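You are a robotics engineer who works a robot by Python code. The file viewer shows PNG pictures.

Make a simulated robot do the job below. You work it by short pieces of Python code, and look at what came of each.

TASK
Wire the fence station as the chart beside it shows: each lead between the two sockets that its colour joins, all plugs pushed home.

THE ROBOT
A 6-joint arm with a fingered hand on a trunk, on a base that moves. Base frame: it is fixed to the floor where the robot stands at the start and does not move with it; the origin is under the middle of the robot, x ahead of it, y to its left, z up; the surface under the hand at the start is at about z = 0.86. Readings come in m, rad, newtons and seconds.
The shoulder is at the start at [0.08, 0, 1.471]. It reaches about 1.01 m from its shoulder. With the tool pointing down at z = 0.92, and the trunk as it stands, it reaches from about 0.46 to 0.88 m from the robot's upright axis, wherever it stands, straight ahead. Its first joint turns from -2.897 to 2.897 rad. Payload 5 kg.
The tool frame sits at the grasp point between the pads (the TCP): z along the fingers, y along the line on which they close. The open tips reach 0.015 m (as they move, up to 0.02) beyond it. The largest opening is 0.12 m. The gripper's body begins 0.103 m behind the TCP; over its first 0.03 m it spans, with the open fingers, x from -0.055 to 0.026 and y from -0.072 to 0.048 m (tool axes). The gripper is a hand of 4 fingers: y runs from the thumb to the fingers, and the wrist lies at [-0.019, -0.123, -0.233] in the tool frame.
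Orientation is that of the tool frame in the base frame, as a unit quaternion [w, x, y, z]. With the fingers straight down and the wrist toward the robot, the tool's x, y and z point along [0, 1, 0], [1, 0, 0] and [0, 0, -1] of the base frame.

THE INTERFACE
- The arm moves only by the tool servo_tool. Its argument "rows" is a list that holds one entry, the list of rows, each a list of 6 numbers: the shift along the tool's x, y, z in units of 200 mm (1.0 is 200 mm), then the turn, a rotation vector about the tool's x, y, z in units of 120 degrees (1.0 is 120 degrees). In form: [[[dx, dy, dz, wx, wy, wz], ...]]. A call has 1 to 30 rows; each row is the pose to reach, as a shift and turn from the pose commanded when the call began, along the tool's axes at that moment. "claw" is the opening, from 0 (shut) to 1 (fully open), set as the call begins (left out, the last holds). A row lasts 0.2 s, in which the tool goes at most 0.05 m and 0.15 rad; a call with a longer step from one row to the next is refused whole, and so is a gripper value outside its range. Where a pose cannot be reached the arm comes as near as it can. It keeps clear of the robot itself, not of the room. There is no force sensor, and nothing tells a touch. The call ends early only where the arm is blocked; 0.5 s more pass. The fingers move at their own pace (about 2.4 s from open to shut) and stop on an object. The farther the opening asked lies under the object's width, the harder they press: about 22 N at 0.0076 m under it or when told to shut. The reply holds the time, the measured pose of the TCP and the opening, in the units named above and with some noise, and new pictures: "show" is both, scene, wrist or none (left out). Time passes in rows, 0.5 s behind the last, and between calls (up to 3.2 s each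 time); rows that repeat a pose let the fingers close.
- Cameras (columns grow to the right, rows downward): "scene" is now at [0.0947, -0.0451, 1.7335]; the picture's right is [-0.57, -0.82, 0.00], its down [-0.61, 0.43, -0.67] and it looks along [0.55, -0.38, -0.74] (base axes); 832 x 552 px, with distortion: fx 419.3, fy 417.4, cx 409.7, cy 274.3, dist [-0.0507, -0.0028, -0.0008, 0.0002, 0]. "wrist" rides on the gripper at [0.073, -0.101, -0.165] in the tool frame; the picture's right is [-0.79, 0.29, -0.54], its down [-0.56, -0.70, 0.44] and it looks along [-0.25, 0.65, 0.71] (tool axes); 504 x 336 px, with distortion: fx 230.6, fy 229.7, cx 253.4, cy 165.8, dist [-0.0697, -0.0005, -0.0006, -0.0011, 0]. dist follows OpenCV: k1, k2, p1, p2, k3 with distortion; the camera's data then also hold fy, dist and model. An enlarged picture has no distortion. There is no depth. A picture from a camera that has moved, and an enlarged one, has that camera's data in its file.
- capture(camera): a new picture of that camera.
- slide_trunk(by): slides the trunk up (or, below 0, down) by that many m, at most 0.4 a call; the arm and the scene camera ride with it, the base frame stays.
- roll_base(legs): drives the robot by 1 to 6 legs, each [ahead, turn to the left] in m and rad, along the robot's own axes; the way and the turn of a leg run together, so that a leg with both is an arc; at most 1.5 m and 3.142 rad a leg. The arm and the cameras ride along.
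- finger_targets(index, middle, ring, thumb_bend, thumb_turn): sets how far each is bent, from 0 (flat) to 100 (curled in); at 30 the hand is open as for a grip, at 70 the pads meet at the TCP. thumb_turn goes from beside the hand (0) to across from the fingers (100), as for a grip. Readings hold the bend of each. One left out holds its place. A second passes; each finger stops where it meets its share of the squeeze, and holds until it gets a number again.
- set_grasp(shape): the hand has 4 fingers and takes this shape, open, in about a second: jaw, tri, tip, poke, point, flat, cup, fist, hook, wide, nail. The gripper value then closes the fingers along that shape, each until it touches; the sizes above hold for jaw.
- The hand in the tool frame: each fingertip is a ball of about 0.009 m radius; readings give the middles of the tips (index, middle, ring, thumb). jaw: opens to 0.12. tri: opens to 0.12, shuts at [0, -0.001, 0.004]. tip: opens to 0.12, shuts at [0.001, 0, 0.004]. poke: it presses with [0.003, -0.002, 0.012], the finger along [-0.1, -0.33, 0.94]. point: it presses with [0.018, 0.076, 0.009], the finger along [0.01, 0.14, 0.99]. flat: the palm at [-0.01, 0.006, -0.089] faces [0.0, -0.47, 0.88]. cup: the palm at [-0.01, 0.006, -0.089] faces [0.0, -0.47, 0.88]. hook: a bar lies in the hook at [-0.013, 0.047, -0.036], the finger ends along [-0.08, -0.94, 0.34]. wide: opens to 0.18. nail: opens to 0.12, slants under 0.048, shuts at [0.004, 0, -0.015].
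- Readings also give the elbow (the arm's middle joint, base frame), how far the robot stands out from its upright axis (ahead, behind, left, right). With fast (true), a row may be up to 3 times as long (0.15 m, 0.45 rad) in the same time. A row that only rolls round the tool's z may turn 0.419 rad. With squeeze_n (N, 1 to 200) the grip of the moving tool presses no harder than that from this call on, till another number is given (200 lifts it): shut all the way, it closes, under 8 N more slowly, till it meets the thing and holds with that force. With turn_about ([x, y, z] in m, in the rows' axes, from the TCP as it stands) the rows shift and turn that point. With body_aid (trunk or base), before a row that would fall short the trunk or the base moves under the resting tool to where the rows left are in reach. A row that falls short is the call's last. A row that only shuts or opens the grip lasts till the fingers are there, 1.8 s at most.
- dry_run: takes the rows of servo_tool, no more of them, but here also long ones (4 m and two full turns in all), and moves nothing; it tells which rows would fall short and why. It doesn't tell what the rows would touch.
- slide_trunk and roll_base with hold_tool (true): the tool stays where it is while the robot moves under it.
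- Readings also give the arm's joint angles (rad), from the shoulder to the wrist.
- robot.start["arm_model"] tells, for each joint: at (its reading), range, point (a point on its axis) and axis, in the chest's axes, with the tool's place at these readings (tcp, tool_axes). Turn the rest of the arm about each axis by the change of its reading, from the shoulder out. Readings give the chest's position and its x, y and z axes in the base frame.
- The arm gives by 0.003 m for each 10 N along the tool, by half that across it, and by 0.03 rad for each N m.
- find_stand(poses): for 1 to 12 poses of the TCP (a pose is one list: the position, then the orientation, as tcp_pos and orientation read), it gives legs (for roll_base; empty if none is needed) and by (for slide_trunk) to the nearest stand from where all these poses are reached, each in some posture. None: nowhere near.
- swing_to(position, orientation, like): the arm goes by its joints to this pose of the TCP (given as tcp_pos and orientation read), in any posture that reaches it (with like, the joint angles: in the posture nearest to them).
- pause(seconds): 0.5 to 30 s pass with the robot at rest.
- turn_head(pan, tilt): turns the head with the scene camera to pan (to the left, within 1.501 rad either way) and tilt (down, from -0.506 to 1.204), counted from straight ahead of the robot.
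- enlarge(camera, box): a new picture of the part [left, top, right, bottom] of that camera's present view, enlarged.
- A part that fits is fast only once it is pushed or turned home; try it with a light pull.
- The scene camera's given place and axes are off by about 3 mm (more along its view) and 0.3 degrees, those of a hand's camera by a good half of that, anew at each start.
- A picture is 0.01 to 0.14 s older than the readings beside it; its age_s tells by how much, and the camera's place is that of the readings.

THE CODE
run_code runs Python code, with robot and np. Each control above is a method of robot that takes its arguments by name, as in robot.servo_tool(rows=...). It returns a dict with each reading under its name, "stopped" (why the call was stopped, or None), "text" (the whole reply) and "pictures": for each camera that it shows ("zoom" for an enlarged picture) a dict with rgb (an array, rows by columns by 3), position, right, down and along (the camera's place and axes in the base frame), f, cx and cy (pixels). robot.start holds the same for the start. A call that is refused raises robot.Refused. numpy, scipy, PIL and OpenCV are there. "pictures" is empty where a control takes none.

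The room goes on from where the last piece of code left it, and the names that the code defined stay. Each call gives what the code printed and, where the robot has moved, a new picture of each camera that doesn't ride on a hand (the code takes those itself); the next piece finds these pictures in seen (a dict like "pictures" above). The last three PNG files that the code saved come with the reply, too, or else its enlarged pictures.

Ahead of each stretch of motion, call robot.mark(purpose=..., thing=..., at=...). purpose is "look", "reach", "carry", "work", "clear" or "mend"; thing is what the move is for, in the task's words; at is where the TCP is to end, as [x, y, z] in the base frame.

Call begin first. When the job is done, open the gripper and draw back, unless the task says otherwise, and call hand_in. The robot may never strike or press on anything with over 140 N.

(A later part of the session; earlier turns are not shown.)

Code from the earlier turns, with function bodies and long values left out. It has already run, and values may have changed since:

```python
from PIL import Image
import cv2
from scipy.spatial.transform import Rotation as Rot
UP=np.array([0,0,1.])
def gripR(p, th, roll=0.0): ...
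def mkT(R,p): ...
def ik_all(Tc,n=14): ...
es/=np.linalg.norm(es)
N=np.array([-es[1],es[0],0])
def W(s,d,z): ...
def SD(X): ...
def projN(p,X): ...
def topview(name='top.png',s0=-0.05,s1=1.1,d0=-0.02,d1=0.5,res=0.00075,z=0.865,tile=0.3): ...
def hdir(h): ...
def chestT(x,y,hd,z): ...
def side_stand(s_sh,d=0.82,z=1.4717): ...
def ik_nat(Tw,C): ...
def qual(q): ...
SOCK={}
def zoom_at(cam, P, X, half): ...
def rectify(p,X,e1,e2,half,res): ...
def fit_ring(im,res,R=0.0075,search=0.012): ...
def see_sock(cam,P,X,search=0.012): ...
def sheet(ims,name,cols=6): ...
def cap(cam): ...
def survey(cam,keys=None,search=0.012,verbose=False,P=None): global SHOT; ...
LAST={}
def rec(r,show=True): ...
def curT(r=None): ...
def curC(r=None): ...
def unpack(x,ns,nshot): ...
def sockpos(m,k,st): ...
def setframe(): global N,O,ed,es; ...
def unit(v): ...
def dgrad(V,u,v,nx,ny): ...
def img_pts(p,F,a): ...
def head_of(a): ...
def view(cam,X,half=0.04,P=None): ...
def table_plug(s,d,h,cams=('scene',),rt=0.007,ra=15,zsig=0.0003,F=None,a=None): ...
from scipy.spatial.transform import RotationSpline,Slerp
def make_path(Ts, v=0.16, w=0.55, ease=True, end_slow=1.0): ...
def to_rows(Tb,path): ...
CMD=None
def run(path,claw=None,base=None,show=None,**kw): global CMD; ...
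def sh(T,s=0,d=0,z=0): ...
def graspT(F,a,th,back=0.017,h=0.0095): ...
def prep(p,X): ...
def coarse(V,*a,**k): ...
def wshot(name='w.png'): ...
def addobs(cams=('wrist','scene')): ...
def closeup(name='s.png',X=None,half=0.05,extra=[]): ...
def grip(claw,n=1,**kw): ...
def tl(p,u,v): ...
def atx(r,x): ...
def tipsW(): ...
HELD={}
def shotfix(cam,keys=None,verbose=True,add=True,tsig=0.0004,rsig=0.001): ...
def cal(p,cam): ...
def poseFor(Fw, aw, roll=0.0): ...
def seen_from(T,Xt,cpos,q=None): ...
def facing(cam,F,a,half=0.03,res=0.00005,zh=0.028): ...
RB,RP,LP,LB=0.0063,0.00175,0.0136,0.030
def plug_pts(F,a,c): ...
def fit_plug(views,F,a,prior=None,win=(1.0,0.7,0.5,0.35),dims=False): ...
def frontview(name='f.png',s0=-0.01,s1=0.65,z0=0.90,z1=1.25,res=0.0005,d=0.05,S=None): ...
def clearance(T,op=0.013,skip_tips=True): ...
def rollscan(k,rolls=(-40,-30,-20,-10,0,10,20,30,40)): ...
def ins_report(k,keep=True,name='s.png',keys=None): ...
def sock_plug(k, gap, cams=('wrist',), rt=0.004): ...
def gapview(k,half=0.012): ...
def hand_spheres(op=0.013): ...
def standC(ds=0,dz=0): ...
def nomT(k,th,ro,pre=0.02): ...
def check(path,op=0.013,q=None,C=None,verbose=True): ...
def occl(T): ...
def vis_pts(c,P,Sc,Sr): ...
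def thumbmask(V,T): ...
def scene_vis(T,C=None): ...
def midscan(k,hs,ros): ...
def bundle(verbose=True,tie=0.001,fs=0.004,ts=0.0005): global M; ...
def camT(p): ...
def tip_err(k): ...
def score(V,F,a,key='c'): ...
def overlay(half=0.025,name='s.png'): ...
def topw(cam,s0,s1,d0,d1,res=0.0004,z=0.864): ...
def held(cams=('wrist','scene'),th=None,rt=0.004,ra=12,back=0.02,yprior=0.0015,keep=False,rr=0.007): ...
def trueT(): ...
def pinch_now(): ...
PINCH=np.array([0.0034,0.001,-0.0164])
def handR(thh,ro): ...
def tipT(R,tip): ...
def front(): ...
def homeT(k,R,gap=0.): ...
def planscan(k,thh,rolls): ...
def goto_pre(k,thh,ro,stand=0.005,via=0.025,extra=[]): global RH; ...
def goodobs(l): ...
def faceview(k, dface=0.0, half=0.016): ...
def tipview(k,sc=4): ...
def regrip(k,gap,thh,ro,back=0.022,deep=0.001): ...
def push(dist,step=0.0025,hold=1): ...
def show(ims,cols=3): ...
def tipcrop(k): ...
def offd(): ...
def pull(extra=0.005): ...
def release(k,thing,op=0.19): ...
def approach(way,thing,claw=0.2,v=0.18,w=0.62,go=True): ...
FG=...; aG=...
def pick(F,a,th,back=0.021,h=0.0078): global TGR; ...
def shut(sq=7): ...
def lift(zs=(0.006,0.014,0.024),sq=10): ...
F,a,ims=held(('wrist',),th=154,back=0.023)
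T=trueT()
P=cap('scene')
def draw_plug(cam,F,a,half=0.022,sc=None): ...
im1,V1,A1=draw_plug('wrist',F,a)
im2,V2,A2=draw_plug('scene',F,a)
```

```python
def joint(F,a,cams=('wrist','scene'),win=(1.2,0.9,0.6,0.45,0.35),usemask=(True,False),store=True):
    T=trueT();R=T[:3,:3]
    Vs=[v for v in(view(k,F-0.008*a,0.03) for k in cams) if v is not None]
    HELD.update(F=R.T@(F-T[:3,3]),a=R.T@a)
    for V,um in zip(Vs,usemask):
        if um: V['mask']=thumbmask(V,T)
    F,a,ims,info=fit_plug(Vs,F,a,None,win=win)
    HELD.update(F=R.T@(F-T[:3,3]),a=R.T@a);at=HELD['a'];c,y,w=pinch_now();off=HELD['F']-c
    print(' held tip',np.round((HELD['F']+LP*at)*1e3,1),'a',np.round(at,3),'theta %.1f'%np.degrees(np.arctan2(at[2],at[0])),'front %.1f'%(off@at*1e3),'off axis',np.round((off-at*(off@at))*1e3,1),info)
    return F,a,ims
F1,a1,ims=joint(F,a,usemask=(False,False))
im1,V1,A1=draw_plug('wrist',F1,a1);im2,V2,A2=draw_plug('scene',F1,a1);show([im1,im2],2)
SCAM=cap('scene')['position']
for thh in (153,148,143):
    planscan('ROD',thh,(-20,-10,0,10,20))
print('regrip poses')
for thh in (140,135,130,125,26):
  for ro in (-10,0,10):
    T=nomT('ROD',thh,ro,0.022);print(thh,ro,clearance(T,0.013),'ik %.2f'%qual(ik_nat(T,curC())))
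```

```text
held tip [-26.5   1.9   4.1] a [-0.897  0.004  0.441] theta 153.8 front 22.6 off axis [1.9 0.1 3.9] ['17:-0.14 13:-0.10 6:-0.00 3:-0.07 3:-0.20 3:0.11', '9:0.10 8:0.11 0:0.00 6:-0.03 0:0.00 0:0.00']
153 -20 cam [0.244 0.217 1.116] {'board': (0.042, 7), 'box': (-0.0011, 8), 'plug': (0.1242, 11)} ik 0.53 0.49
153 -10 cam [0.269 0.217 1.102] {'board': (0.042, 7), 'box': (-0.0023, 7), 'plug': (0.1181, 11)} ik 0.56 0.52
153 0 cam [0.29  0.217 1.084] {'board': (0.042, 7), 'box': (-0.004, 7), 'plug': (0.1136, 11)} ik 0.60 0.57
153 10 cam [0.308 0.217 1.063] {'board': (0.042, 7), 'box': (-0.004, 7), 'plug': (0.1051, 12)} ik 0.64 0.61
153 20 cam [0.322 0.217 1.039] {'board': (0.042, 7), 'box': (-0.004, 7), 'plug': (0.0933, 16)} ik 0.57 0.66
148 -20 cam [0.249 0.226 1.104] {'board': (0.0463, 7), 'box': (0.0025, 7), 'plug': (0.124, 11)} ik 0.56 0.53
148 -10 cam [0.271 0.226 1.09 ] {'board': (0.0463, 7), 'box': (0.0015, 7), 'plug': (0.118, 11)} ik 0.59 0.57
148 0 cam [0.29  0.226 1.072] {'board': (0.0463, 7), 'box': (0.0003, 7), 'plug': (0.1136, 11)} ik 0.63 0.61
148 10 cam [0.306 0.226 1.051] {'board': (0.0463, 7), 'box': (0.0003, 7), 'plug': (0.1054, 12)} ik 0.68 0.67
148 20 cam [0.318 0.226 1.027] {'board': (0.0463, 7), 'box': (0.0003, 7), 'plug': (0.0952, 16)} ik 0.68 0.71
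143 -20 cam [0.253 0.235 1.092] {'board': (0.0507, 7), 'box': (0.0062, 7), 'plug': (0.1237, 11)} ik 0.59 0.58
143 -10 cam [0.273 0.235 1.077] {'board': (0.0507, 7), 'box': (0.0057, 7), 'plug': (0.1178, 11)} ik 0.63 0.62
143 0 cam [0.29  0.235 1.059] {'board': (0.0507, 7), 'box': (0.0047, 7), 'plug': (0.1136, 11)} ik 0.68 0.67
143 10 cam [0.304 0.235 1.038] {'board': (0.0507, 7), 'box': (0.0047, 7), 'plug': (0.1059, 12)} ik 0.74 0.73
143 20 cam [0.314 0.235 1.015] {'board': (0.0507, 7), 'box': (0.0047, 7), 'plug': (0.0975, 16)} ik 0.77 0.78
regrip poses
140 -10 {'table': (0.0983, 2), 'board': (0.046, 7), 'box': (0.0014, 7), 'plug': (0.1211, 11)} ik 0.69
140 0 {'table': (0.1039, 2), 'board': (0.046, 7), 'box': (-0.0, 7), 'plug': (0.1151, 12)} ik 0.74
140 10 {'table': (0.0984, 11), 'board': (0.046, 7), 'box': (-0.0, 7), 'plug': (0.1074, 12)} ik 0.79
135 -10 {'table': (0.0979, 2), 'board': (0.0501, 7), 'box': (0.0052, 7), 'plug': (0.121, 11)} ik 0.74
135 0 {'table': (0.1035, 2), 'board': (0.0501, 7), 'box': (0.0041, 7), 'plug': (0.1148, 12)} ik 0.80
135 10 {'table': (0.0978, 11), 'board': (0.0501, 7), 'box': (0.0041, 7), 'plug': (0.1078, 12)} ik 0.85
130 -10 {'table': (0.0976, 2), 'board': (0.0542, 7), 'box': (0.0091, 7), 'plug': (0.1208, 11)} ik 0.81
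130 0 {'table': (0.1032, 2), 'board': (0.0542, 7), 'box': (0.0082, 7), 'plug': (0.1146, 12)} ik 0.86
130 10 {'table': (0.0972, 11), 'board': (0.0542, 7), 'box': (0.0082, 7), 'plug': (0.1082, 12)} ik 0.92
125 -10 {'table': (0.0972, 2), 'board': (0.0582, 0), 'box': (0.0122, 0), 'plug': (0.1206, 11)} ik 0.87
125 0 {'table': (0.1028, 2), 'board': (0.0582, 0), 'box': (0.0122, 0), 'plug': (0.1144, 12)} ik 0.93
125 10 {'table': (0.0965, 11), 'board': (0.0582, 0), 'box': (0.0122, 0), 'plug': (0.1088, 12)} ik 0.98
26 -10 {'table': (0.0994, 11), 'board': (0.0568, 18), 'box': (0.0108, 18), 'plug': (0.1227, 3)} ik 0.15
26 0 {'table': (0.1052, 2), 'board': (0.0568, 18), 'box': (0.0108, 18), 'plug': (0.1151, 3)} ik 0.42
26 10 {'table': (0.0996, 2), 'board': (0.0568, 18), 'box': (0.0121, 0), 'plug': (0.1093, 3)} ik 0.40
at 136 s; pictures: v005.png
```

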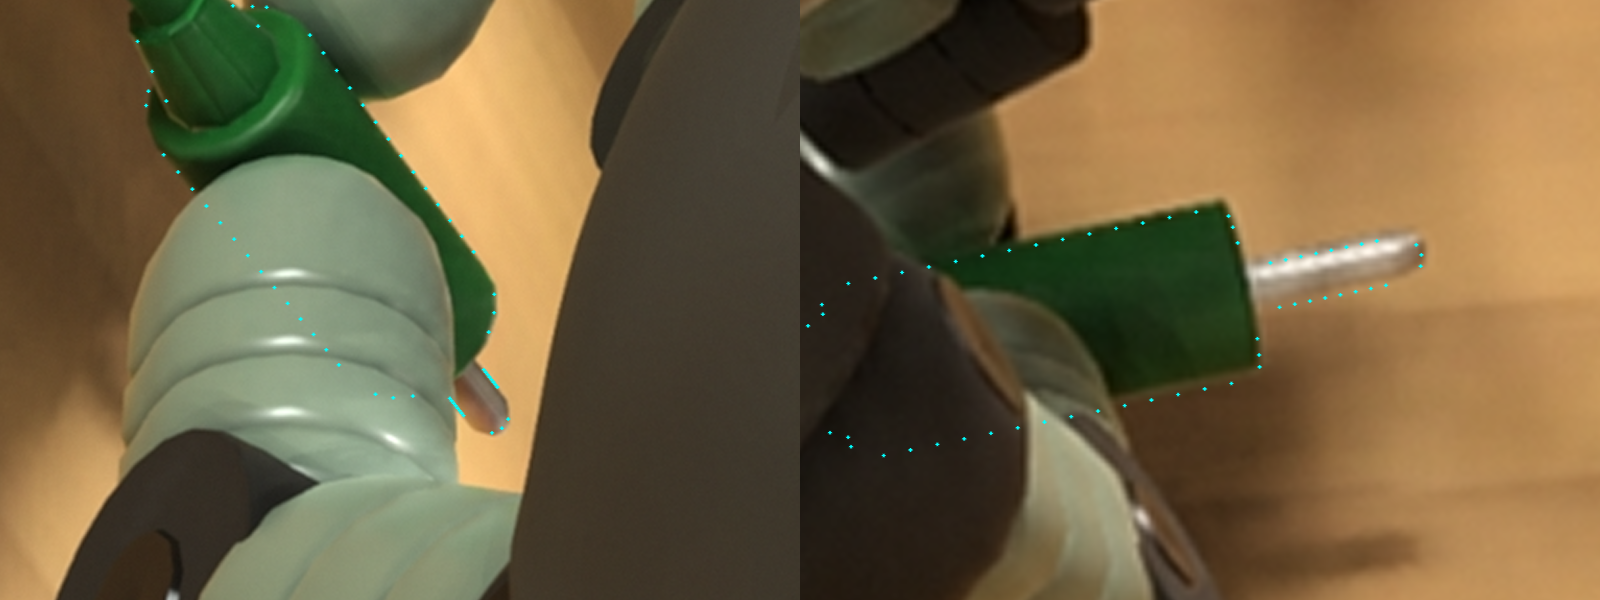

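```python
k='ROD'
midscan(k,(-55,-45,-35),(-25,-20,-10,0))
Tm=poseFor(SOCK[k]-0.062*N+0.02*es-0.005*UP,hdir(-47),-18)
print(scene_vis(Tm),SD(Tm[:3,3]))
T=trueT();T1=sh(T,s=-0.02,z=0.035)
path=make_path([T,T1,Tm],v=0.12,w=0.5);ok,q=check(path,0.008)
if ok:
    robot.mark(purpose='carry',thing='green lead plug to ROD',at=poseFor(SOCK[k],N,-15)[:3,3].tolist())
    r=run(path,base=T)
    shotfix('scene',add=False)
    F,a,ims=held(('wrist',),rt=0.003,ra=12,back=0.023)
    im1,V1,A1=draw_plug('wrist',F,a);im2,V2,A2=draw_plug('scene',F,a);show([im1,im2],2)
```

```text
-55 ro-25: 0.005 n2 ang34 ik0.40 | ro-20: 0.004 n2 ang32 ik0.43 | ro-10: -0.005 n0 ang29 ik0.52 | ro0: -0.016 n0 ang28 ik0.64 |
-45 ro-25: -0.001 n1 ang27 ik0.42 | ro-20: -0.004 n0 ang25 ik0.45 | ro-10: -0.021 n0 ang22 ik0.53 | ro0: -0.040 n0 ang21 ik0.65 |
-35 ro-25: -0.010 n0 ang20 ik0.44 | ro-20: -0.018 n0 ang18 ik0.46 | ro-10: -0.033 n0 ang15 ik0.54 | ro0: -0.037 n0 ang16 ik0.65 |
(np.float64(-0.00820677640968763), 0, np.float64(24.407906090861392), np.float64(0.4632550130437254)) [0.192  0.1233 0.9582]
rows 13 ik err 0.0000 margin 0.46 elbow 1.25 step 0.08 forearm 0.113 q [-1.84  0.8   1.25 -0.15 -1.54 -0.73] {'table': (0.031, 2, 0), 'board': (0.0584, 9, 12), 'box': (0.0124, 9, 12), 'plug': (0.0238, 9, 0)}
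t 139.2 stop None tcp [0.1912 0.12   0.9582] open 0.0064 q [-1.84, 0.805, 0.0, 1.23, -0.15, -1.534, -0.726]
  off cmd (s,d,z mm) [-0.8 -3.2 -0. ] rot mrad [-1.8  3.6  3.7] tips [0.0052, 0.0125, -0.0152] [0.0029, -0.0151, -0.0162] bend [74.0, 99.0, 100.0, 48.0, 100.0]
 fix scene ['OUT', 'R+', 'R-', 'LOAD', 'B+', 'IN', 'A', 'C', '12V', 'EARTH', 'FENCE', 'MARES', 'PONY'] [-0.03 -0.02 -0.1   0.08  0.05 -0.1 ] rms 0.05
 held tip [-27.1   1.7   4.3] a [-0.908 -0.019  0.418] theta 155.3 front 23.0 off axis [2.2 0.7 4.7] a.y -0.079 tips 27.7 ['14:-0.04 0:0.00 6:0.06 3:0.01 4:0.02 0:0.00']
at 139 s; pictures: scene, v006.png
```

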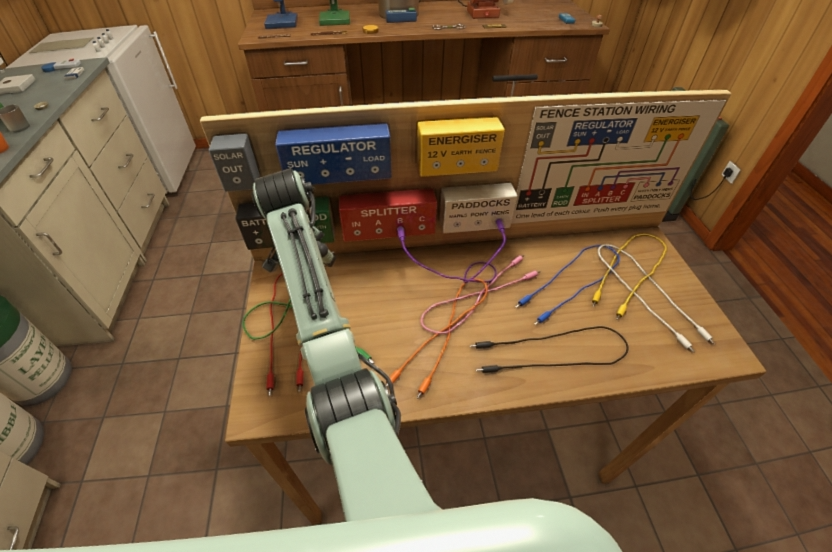

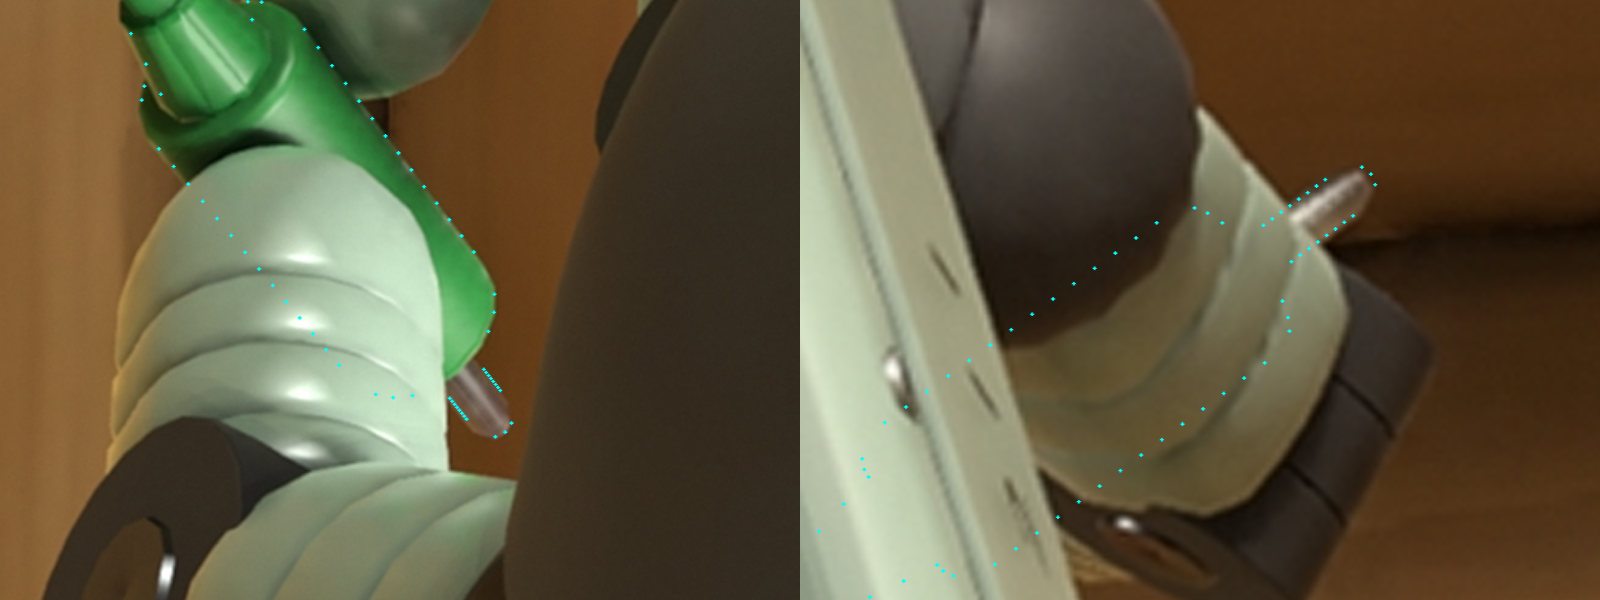

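```python
planscan(k,151,(-25,-20,-15))
ok=goto_pre(k,151,-18,stand=0.005,via=0.022)
l=shotfix('wrist',add=False,tsig=0.001)
F,a,ims=held(('wrist',),rt=0.002,ra=8,back=0.023,keep=True);e=tip_err(k)
im1,V1,A1=draw_plug('wrist',F,a)
u,v,_=projN(V1['p'],SOCK[k]+0.004*(np.cos(np.linspace(0,6.28,24))[:,None]*es+np.sin(np.linspace(0,6.28,24))[:,None]*UP))
for x,y in zip(u,v): cv2.circle(im1,(int(A1[0,0]*x+A1[0,2]),int(A1[1,1]*y+A1[1,2])),1,(255,0,0),-1)
P=wshot();show([im1],2)
```

```text
151 -25 cam [0.237 0.219 1.119] {'board': (0.045, 7), 'box': (0.0, 7), 'plug': (0.1277, 11)} ik 0.52 0.48
151 -20 cam [0.249 0.219 1.113] {'board': (0.045, 7), 'box': (0.0013, 8), 'plug': (0.124, 11)} ik 0.53 0.49
151 -15 cam [0.262 0.219 1.107] {'board': (0.045, 7), 'box': (0.0013, 8), 'plug': (0.1207, 11)} ik 0.54 0.51
rows 13 ik err 0.0000 margin 0.44 elbow 1.09 step 0.10 forearm 0.157 q [-1.72  0.88  1.09  0.31 -1.51 -1.63] {'table': (0.0967, 2, 0), 'board': (0.0561, 9, 0), 'box': (0.0102, 9, 0), 'plug': (0.1279, 11, 12)}
t 142.2 stop None tcp [0.1815 0.0799 0.9617] open 0.0071 q [-1.723, 0.88, 0.0, 1.079, 0.307, -1.501, -1.63]
  off cmd (s,d,z mm) [-1.4 -0.9 -0.4] rot mrad [ 2.   1.9 -1.3] tips [0.0052, 0.0125, -0.0152] [0.0029, -0.0151, -0.0162] bend [74.0, 100.0, 100.0, 48.0, 100.0]
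 fix wrist ['IN'] [-0.26  0.09 -0.11  0.66  1.25 -0.68] rms 0.01
 held tip [-27.3   1.9   3.7] a [-0.918 -0.011  0.397] theta 156.6 front 22.8 off axis [2.1 0.6 4.9] a.y -0.073 tips 27.7 ['13:-0.06 0:0.00 5:0.14 3:0.02 4:0.02 0:0.00']
 tip - socket (s,d,z) mm [0.11 2.06 0.12] axis: right -2.1 up 5.2 deg
at 142 s; pictures: scene, w.png, v007.png
```

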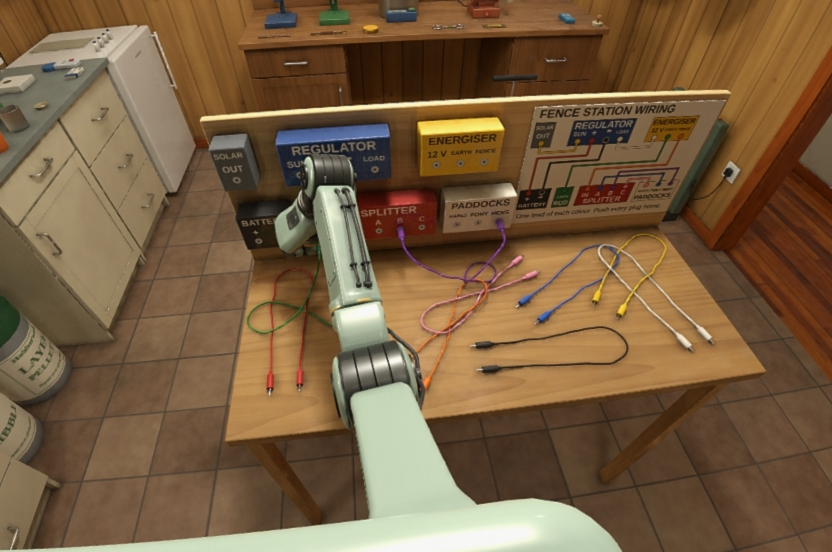

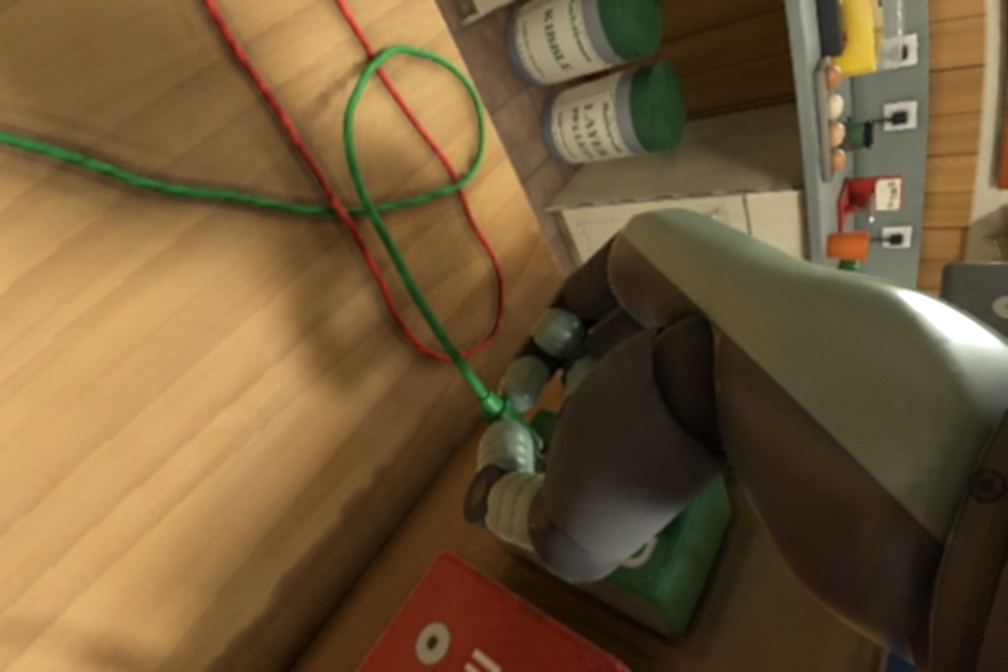

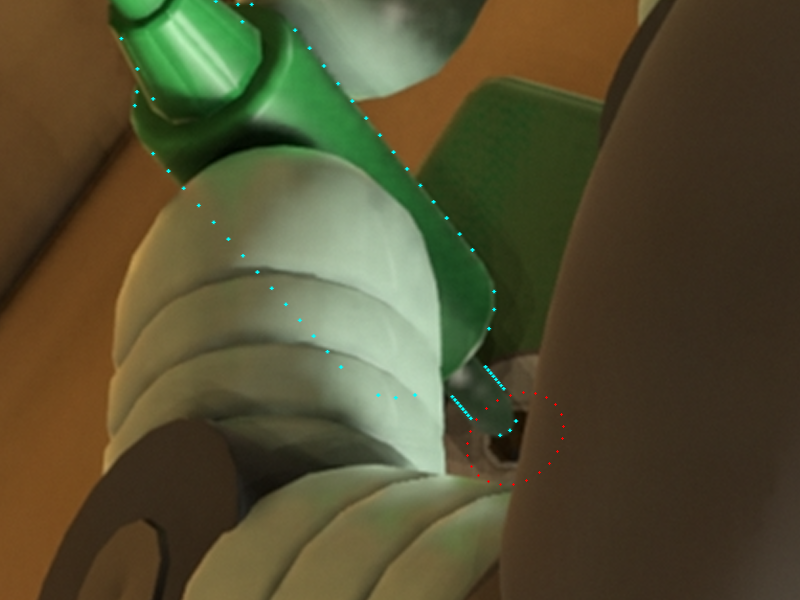

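```python
robot.mark(purpose='work',thing='green lead plug into ROD',at=sh(CMD,d=-0.0095)[:3,3].tolist())
Tb=CMD
path=[sh(Tb,d=-x*1e-3,z=z*1e-3,s=s*1e-3) for x,z,s in((2,0,0),(4,0,0),(6,0.6,-0.2),(8,1.6,-0.6),(9.5,2.4,-0.9))]
r=run(path,base=CMD)
l=shotfix('wrist',add=False,tsig=0.001)
F,a,ims=held(('wrist',),rt=0.003,ra=8,back=0.023,keep=False);e=tip_err(k)
im1,V1,A1=draw_plug('wrist',F,a);show([im1,cv2.warpAffine(V1['p']['rgb'],A1,(800,600),flags=cv2.INTER_CUBIC)],2)
```

```text
t 143.7 stop None tcp [0.1786 0.0712 0.9646] open 0.0058 q [-1.723, 0.909, 0.0, 1.025, 0.307, -1.478, -1.641]
  off cmd (s,d,z mm) [-3.3 -0.1  0.1] rot mrad [ 1.3 -2.3 -2.5] tips [0.0044, 0.0104, -0.0149] [0.004, -0.0125, -0.0177] bend [75.0, 100.0, 100.0, 48.0, 100.0]
 fix wrist ['IN'] [-0.17 -0.06  0.   -0.22  0.68 -0.51] rms 0.00
 held tip [-27.6   1.2   3.6] a [-0.952  0.025  0.306] theta 162.2 front 22.8 off axis [ 2.8 -1.7  8.8] a.y 0.045 tips 23.1 ['2:0.07 1:-0.07 2:0.11 3:0.01 0:0.00 0:0.00']
 tip - socket (s,d,z) mm [-1.81 -7.36  2.68] axis: right -6.0 up 9.9 deg
at 144 s; pictures: scene, v008.png
```

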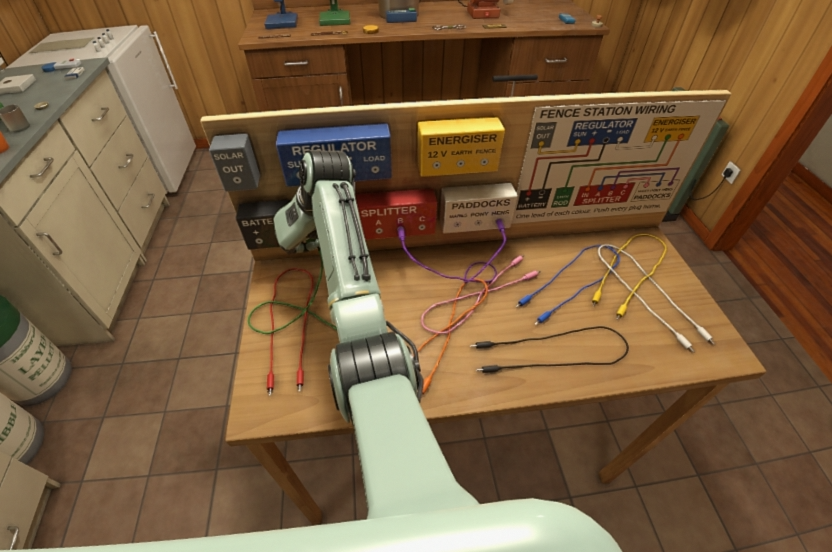

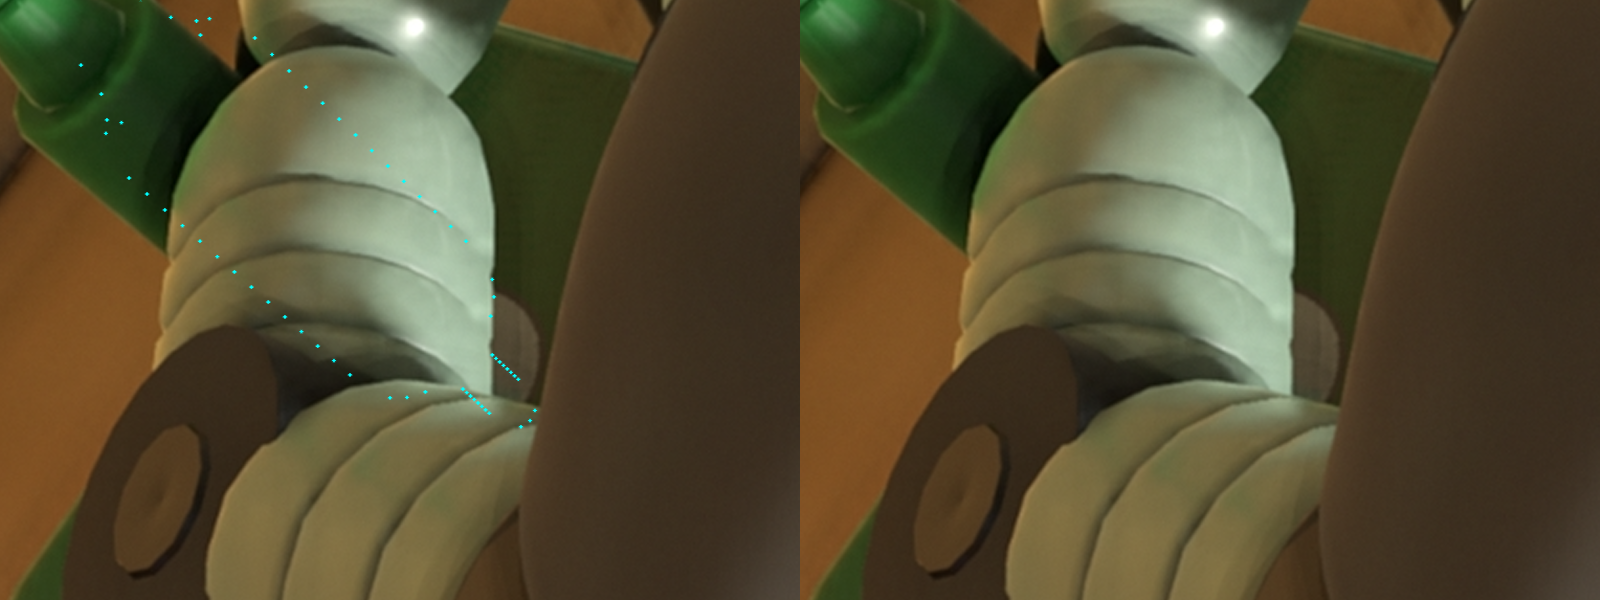

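```python
closeup('s.png',SOCK[k]-0.02*N,0.035)
print(pinch_now(), LAST['fingertips'])
F,a,ims=sock_plug(k,0.010,rt=0.005);show(ims,2)
```

```text
(array([ 0.0042,  0.0019, -0.0163]), array([0.0173, 0.9925, 0.1213]), np.float64(0.02307401135476881)) [[0.0044, 0.0104, -0.0149], [-0.0105, -0.0037, -0.0679], [-0.033, -0.0068, -0.0768], [0.004, -0.0125, -0.0177]]
 face - socket (s,d,z) mm [-3.14  7.32  1.6 ] axis right 4.9 up -2.5 front 25.7 off axis [1.2 1.4 2. ] ['3:0.01 0:0.00 0:0.00 0:0.00 1:0.04 0:0.00']
at 144 s; pictures: s.png, v009.png
```

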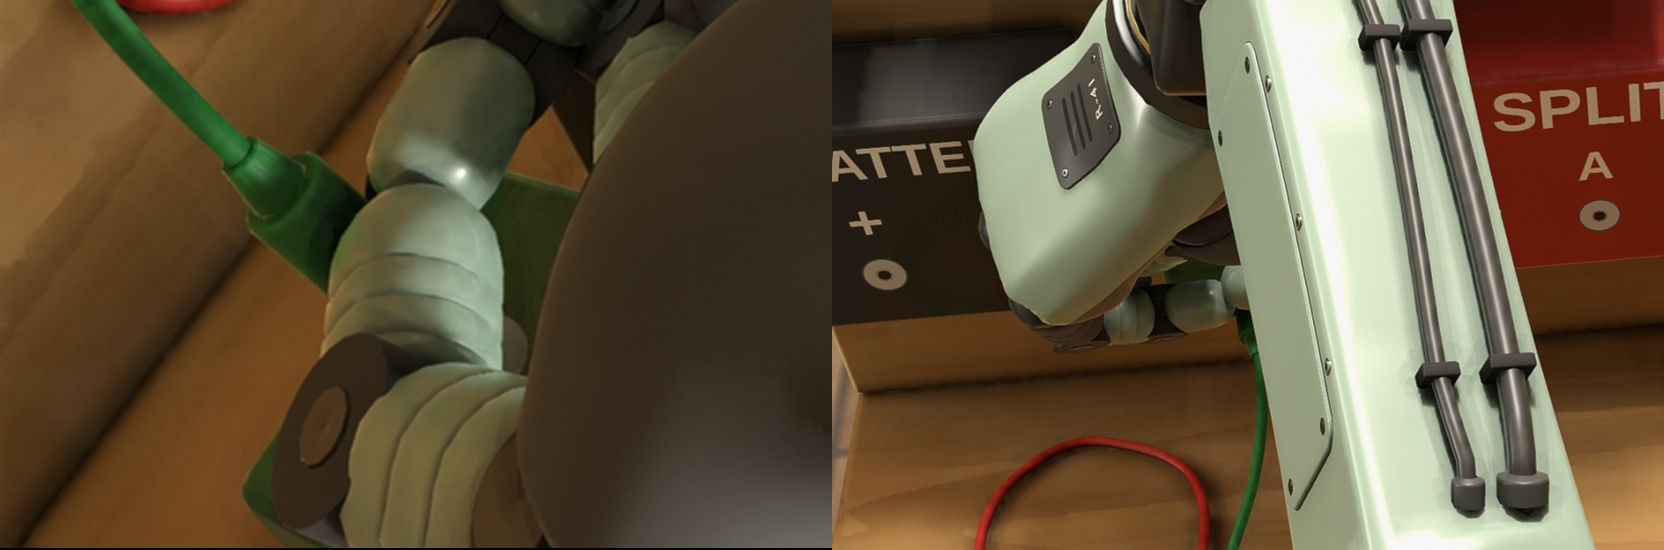

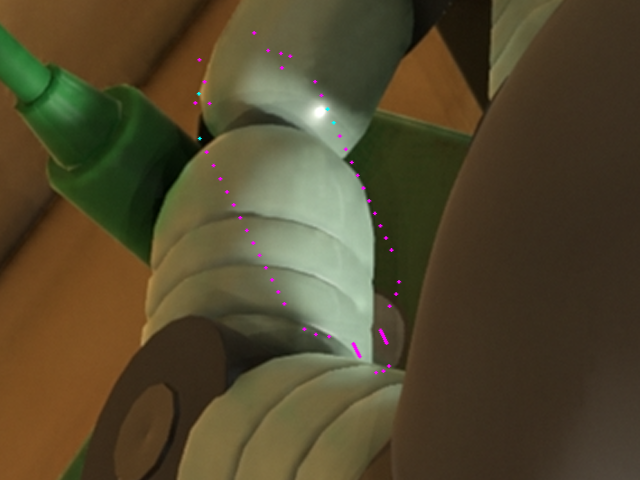

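```python
def hang_fit(k,cams=('wrist','scene'),pit=(0,45),yaw=(-25,25),dep=(0,0.0136)):
    T=trueT();Vs=[v for v in(view(c,SOCK[k]-0.025*N-0.005*UP,0.035) for c in cams) if v is not None];V=Vs[0];Sc,Sr=occl(T);res=[]
    for p in np.arange(pit[0],pit[1]+.1,1.5):
        for y in np.arange(yaw[0],yaw[1]+.1,1.5):
            a=np.cos(np.radians(p))*hdir(y)+np.sin(np.radians(p))*UP
            for t in np.arange(dep[0],dep[1]+1e-6,0.0008):
                F=SOCK[k]-(LP-t)*a
                u,v,nx,ny,L=img_pts(V['p'],F,a);g=dgrad(dict(gx=V['gxc'],gy=V['gyc']),u[None],v[None],nx[None],ny[None])[0]
                P,_,_=plug_pts(F,a,V['p']['position']);w=(vis_pts(V['p']['position'],P,Sc,Sr)>0)*(L<3)
                res.append(((np.minimum(g,30)*w).sum()/max(w.sum(),12),p,y,t))
    res.sort(reverse=True);print([tuple(np.round(x,4)) for x in res[:6]]);return res
res=hang_fit(k,dep=(0,0.009))
_,p,y,t=res[0];a=np.cos(np.radians(p))*hdir(y)+np.sin(np.radians(p))*UP;F=SOCK[k]-(LP-t)*a
im1,V1,A1=draw_plug('wrist',F,a,0.035);im2,V2,A2=draw_plug('scene',F,a,0.035);show([im1,im2],2)
```

```text
[(np.float64(24.6632), np.float64(34.5), np.float64(0.5), np.float64(0.0064)), (np.float64(23.2138), np.float64(37.5), np.float64(-1.0), np.float64(0.0064)), (np.float64(23.2087), np.float64(15.0), np.float64(6.5), np.float64(0.0016)), (np.float64(22.706), np.float64(10.5), np.float64(8.0), np.float64(0.0)), (np.float64(22.5602), np.float64(16.5), np.float64(6.5), np.float64(0.0024)), (np.float64(22.2549), np.float64(9.0), np.float64(8.0), np.float64(0.0008))]
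at 144 s; pictures: v010.png
```

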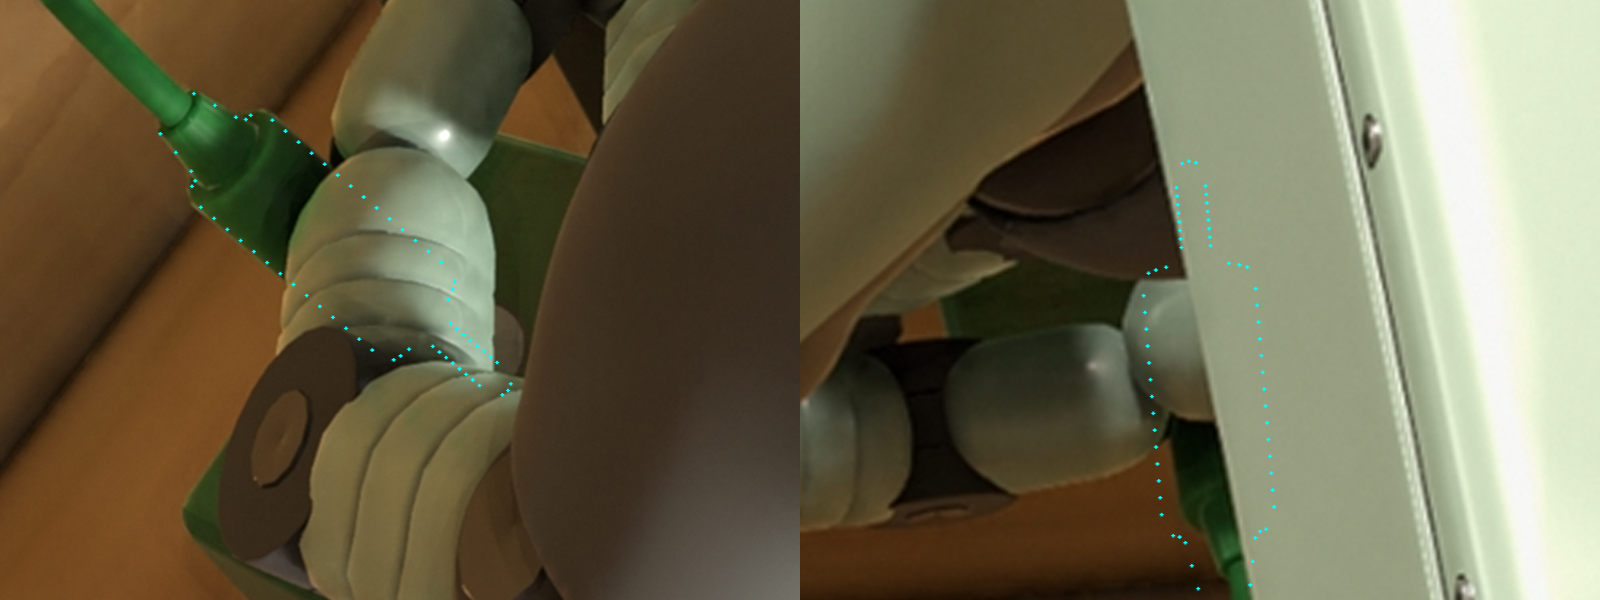

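```python
shotfix('scene',add=False)
ims=[]
for p,y,t in((25,3.5,0.0042),(20,5,0.003),(15,6.5,0.0018)):
    a=np.cos(np.radians(p))*hdir(y)+np.sin(np.radians(p))*UP;F=SOCK[k]-(LP-t)*a
    for c in('wrist','scene'):
        V=view(c,SOCK[k]-0.04*N-0.015*UP,0.018);u,v,nx,ny,L=img_pts(V['p'],F,a);cu,cv_,_=projN(V['p'],SOCK[k]-0.04*N-0.015*UP);sc=500/(36*V['mm']);A=np.array([[sc,0,250-sc*cu],[0,sc,250-sc*cv_]])
        im=cv2.warpAffine(V['p']['rgb'],A,(500,500),flags=cv2.INTER_CUBIC);im=(255*(im/255.)**0.7).astype(np.uint8)
        for x,y_ in zip(u,v): cv2.circle(im,(int((A[0,0]*x+A[0,2])*16),int((A[1,1]*y_+A[1,2])*16)),20,(0,255,255),-1,cv2.LINE_AA,4)
        ims.append(im)
show(ims[0::2]+ims[1::2],3)
```

```text
fix scene ['OUT', 'LOAD', 'B+', 'A', 'C', '12V', 'EARTH', 'FENCE', 'MARES', 'PONY'] [-0.06  0.06  0.01  0.06  0.01 -0.19] rms 0.05
at 144 s; pictures: v011.png
```

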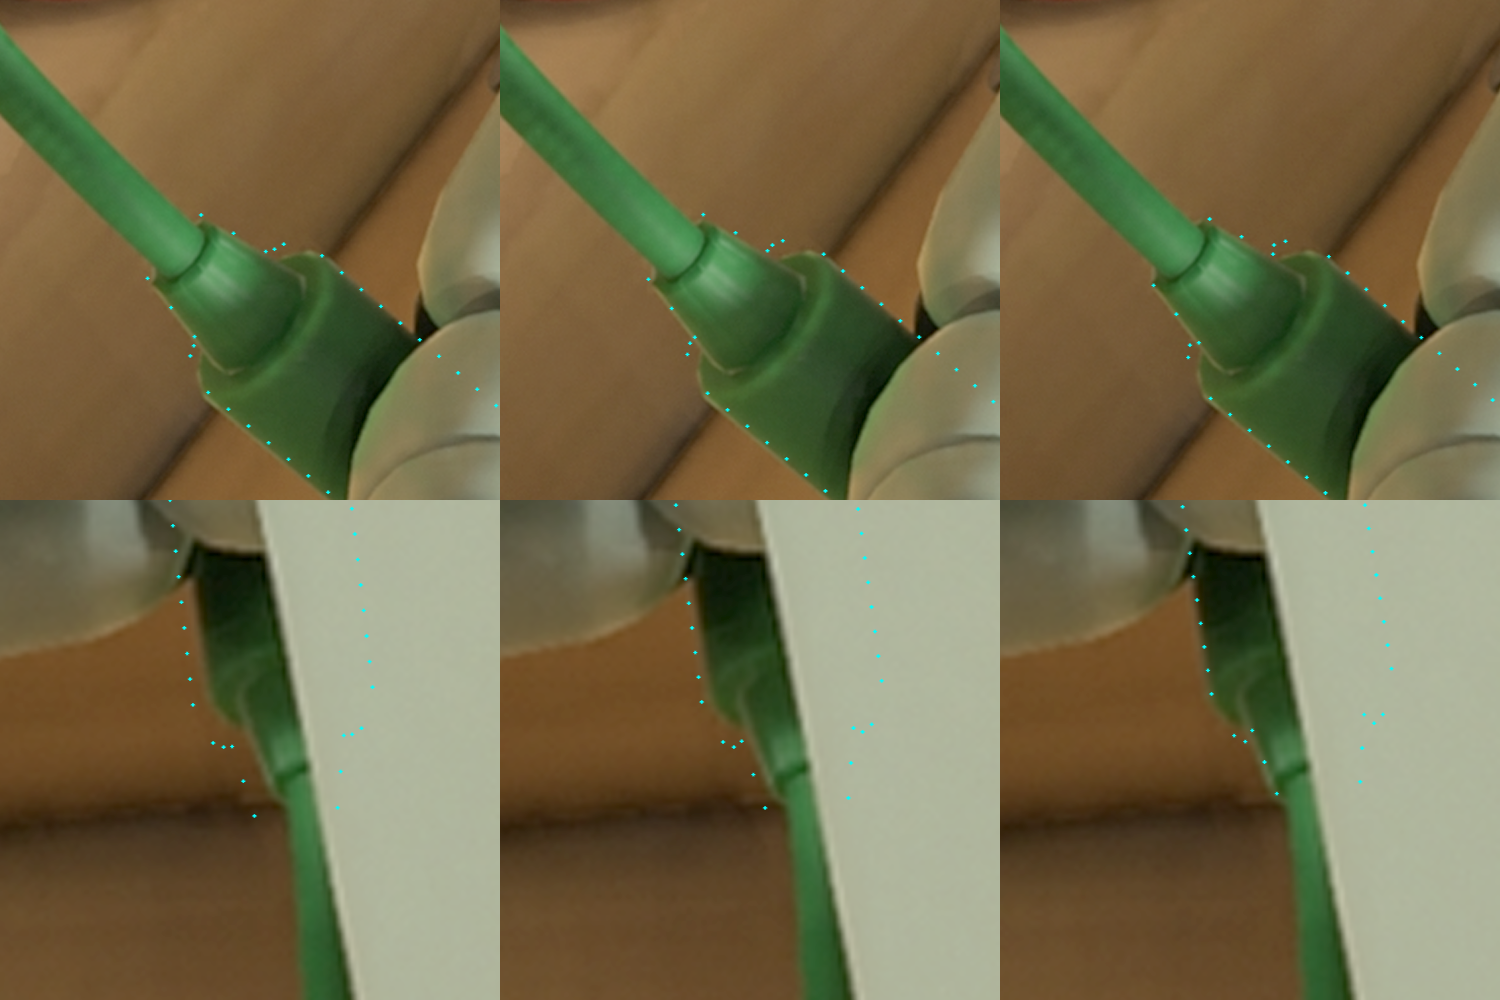

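```python
def pinch_path(T,Tn,step=0.09,nmin=2):
    c0=T[:3,:3]@PINCH+T[:3,3];c1=Tn[:3,:3]@PINCH+Tn[:3,3];ang=Rot.from_matrix(T[:3,:3].T@Tn[:3,:3]).magnitude();n=max(nmin,int(np.ceil(ang/step)),int(np.ceil(np.linalg.norm(c1-c0)/0.006)))
    sl=Slerp([0,1],Rot.from_matrix([T[:3,:3],Tn[:3,:3]]));path=[]
    for t in np.linspace(0,1,n+1)[1:]:
        Rt=sl(t).as_matrix();path.append(mkT(Rt,c0+(c1-c0)*t-Rt@PINCH))
    return path
ah=np.cos(np.radians(15.5))*hdir(6.5)+np.sin(np.radians(15.5))*UP;Fh=SOCK[k]-(LP-0.0028)*ah
R=gripR(N,133,-12);w=unit(R[:,2]-ah*(R[:,2]@ah));Tn=mkT(R,Fh-0.022*ah+0.0015*w-R@PINCH)
T=trueT();path=pinch_path(T,Tn);ok,q=check(path,0.024)
print('pinch now',(SD(T[:3,:3]@PINCH+T[:3,3])-SD(SOCK[k]))*1e3,'goal',(SD(Tn[:3,:3]@PINCH+Tn[:3,3])-SD(SOCK[k]))*1e3)
robot.mark(purpose='mend',thing='green lead plug in ROD',at=Tn[:3,3].tolist())
grip(0.2,n=2)
closeup('s.png',SOCK[k]-0.02*N,0.035)
```

```text
rows 4 ik err 0.0000 margin 0.58 elbow 1.11 step 0.08 forearm 0.140 q [-1.68  0.68  1.3   0.45 -1.25 -1.81] {'table': (0.0854, 2, 3), 'board': (0.0491, 7, 0), 'box': (0.0056, 8, 0), 'plug': (0.1116, 11, 3)}
pinch now [-1.6143 29.4976  5.2322] goal [  3.9208  30.9752 -10.1614]
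t 145.1 stop None tcp [0.1808 0.0714 0.9641] open 0.0234 q [-1.719, 0.902, 0.0, 1.038, 0.312, -1.478, -1.646]
  tips [0.004, 0.0211, -0.0145] [0.0031, -0.0222, -0.0154] bend [72.0, 93.0, 94.0, 48.0, 100.0]
at 145 s; pictures: scene, s.png
```

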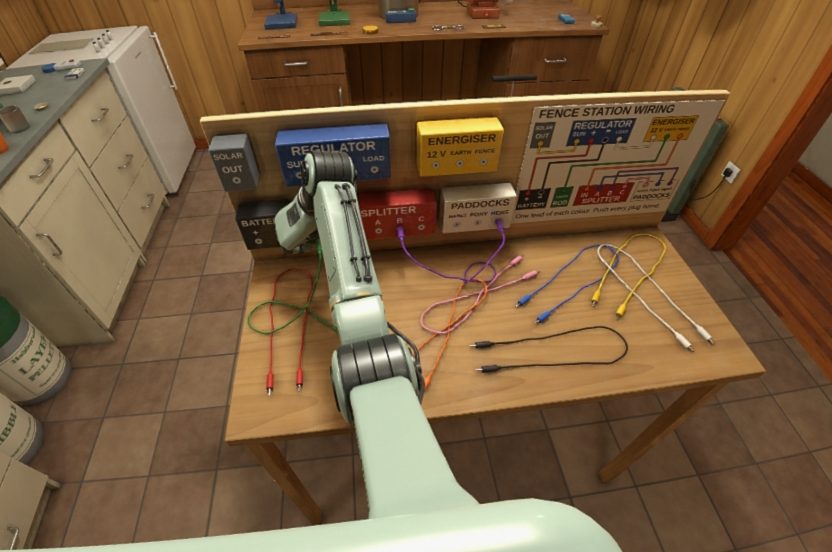

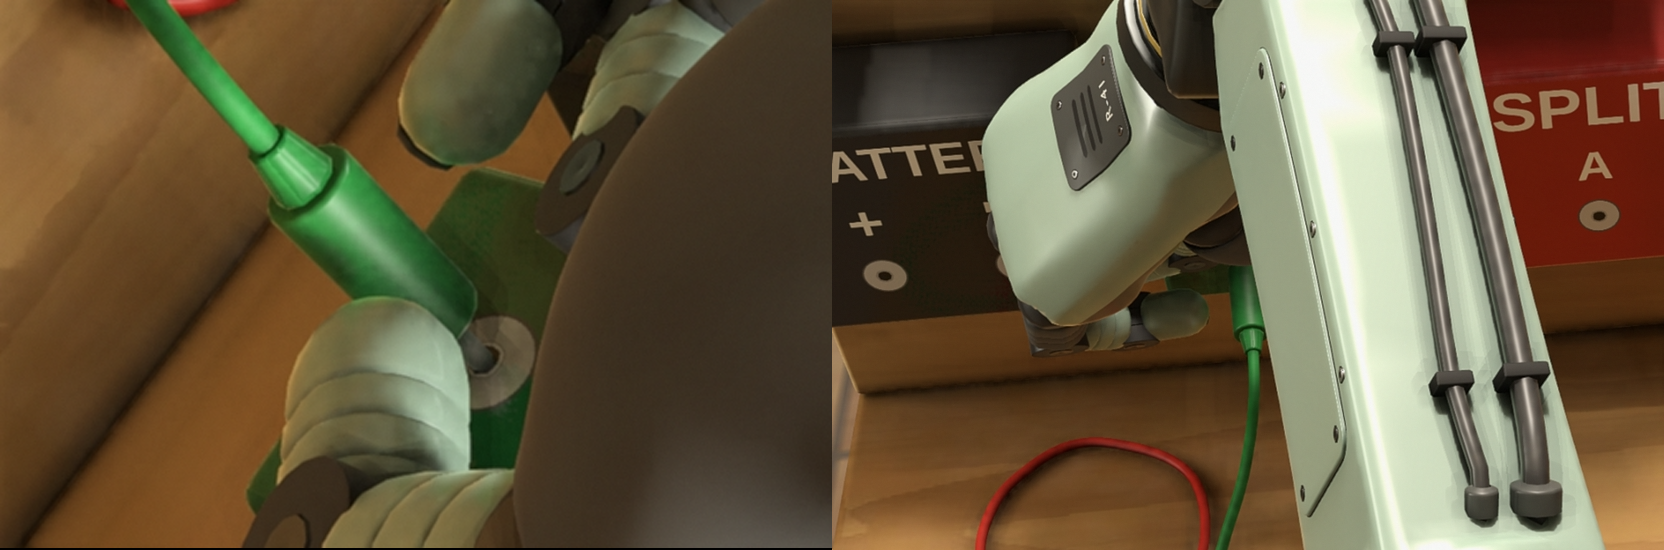

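```python
shotfix('scene',add=False);shotfix('wrist',add=False,tsig=0.001)
res=hang_fit(k,pit=(0,24),yaw=(-6,12),dep=(0.0008,0.007))
_,p,y,t=res[0];a=np.cos(np.radians(p))*hdir(y)+np.sin(np.radians(p))*UP;F=SOCK[k]-(LP-t)*a
F,a,ims=joint(F,a,usemask=(True,False))
print('face',(SD(F)-SD(SOCK[k]))*1e3,'tip',(SD(F+LP*a)-SD(SOCK[k]))*1e3,'pitch',np.degrees(np.arcsin(a[2])),'head',head_of(a))
show(ims,2)
```

```text
fix scene ['OUT', 'LOAD', 'B+', 'A', 'C', '12V', 'EARTH', 'FENCE', 'MARES', 'PONY'] [ 0.01 -0.02 -0.03  0.1  -0.03 -0.07] rms 0.05
 fix wrist ['IN'] [-0.07 -0.16  0.09 -0.97  0.22 -0.32] rms 0.01
[(np.float64(19.8353), np.float64(24.0), np.float64(-1.5), np.float64(0.0064)), (np.float64(19.8178), np.float64(21.0), np.float64(0.0), np.float64(0.0064)), (np.float64(19.8147), np.float64(21.0), np.float64(0.0), np.float64(0.0056)), (np.float64(19.7548), np.float64(9.0), np.float64(4.5), np.float64(0.0024)), (np.float64(19.5993), np.float64(13.5), np.float64(3.0), np.float64(0.0024)), (np.float64(19.5781), np.float64(13.5), np.float64(3.0), np.float64(0.0032))]
 held tip [-25.1   3.3   5.6] a [-0.972 -0.092  0.216] theta 167.5 front 18.7 off axis [ 2.7  3.8 13.6] ['23:0.07 7:0.08 6:-0.00 3:-0.10 2:-0.12 0:0.00', '5:-0.22 4:0.00 0:0.00 0:0.00 1:-0.05 1:0.08']
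face [ 0.224   8.7851 -2.9477] tip [-0.0638 -4.1876  1.125 ] pitch 17.425419807533892 head 1.2708981196225302
at 145 s; pictures: v012.png
```

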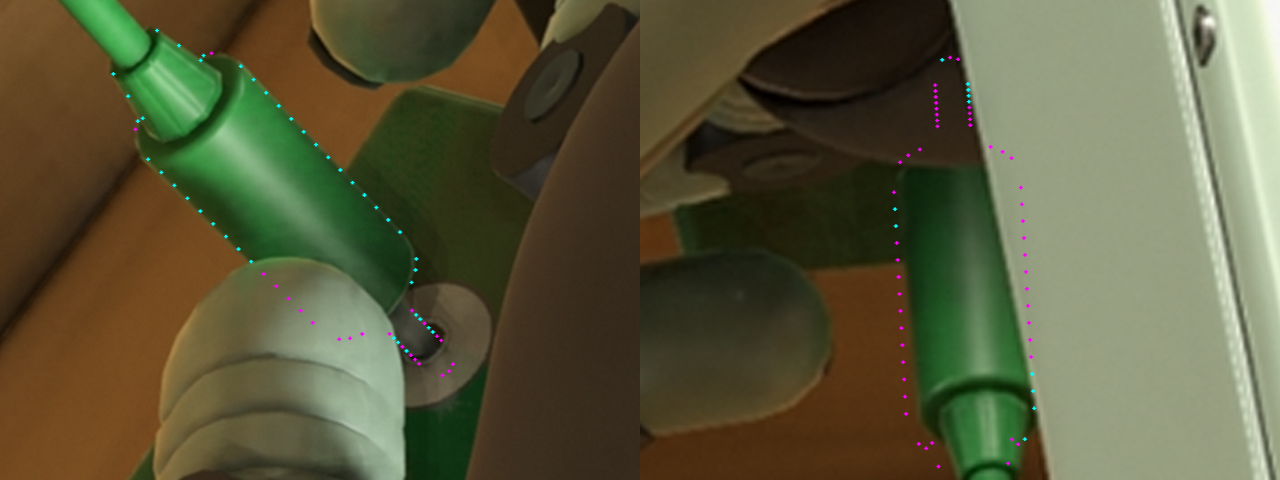

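```python
def hang_fit(k,cams=('wrist','scene'),pit=(0,45),yaw=(-25,25),dep=(0,0.0136),da=1.5,dt=0.0006):
    T=trueT();Vs=[v for v in(view(c,SOCK[k]-0.025*N-0.005*UP,0.035) for c in cams) if v is not None];Sc,Sr=occl(T);res=[]
    for p in np.arange(pit[0],pit[1]+.1,da):
        for y in np.arange(yaw[0],yaw[1]+.1,da):
            a=np.cos(np.radians(p))*hdir(y)+np.sin(np.radians(p))*UP
            for t in np.arange(dep[0],dep[1]+1e-6,dt):
                F=SOCK[k]-(LP-t)*a;s=0
                for i,V in enumerate(Vs):
                    u,v,nx,ny,L=img_pts(V['p'],F,a);g=dgrad(dict(gx=V['gxc'],gy=V['gyc']),u[None],v[None],nx[None],ny[None])[0]
                    w=(L<3)*1.0
                    if i==0: P,_,_=plug_pts(F,a,V['p']['position']);w=w*(vis_pts(V['p']['position'],P,Sc,Sr)>0)
                    s+=(np.minimum(g,30)*w).sum()/max(w.sum(),12)
                res.append((s,p,y,t))
    res.sort(reverse=True);print([tuple(float(v) for v in np.round(x,4)) for x in res[:5]])
    _,p,y,t=res[0];a=np.cos(np.radians(p))*hdir(y)+np.sin(np.radians(p))*UP;return SOCK[k]-(LP-t)*a,a,t
Fh,ah,t=hang_fit(k,pit=(5,22),yaw=(-2,9),dep=(0.0012,0.006),da=1.0,dt=0.0004)
im1,V1,A1=draw_plug('wrist',Fh,ah,0.035);im2,V2,A2=draw_plug('scene',Fh,ah,0.035);show([im1,im2],2)
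```

```text
[(33.0695, 11.0, 4.0, 0.0032), (32.7701, 10.0, 4.0, 0.0028), (32.5779, 11.0, 4.0, 0.0028), (32.5481, 11.0, 4.0, 0.0036), (32.4929, 10.0, 4.0, 0.0032)]
at 145 s; pictures: v013.png
```

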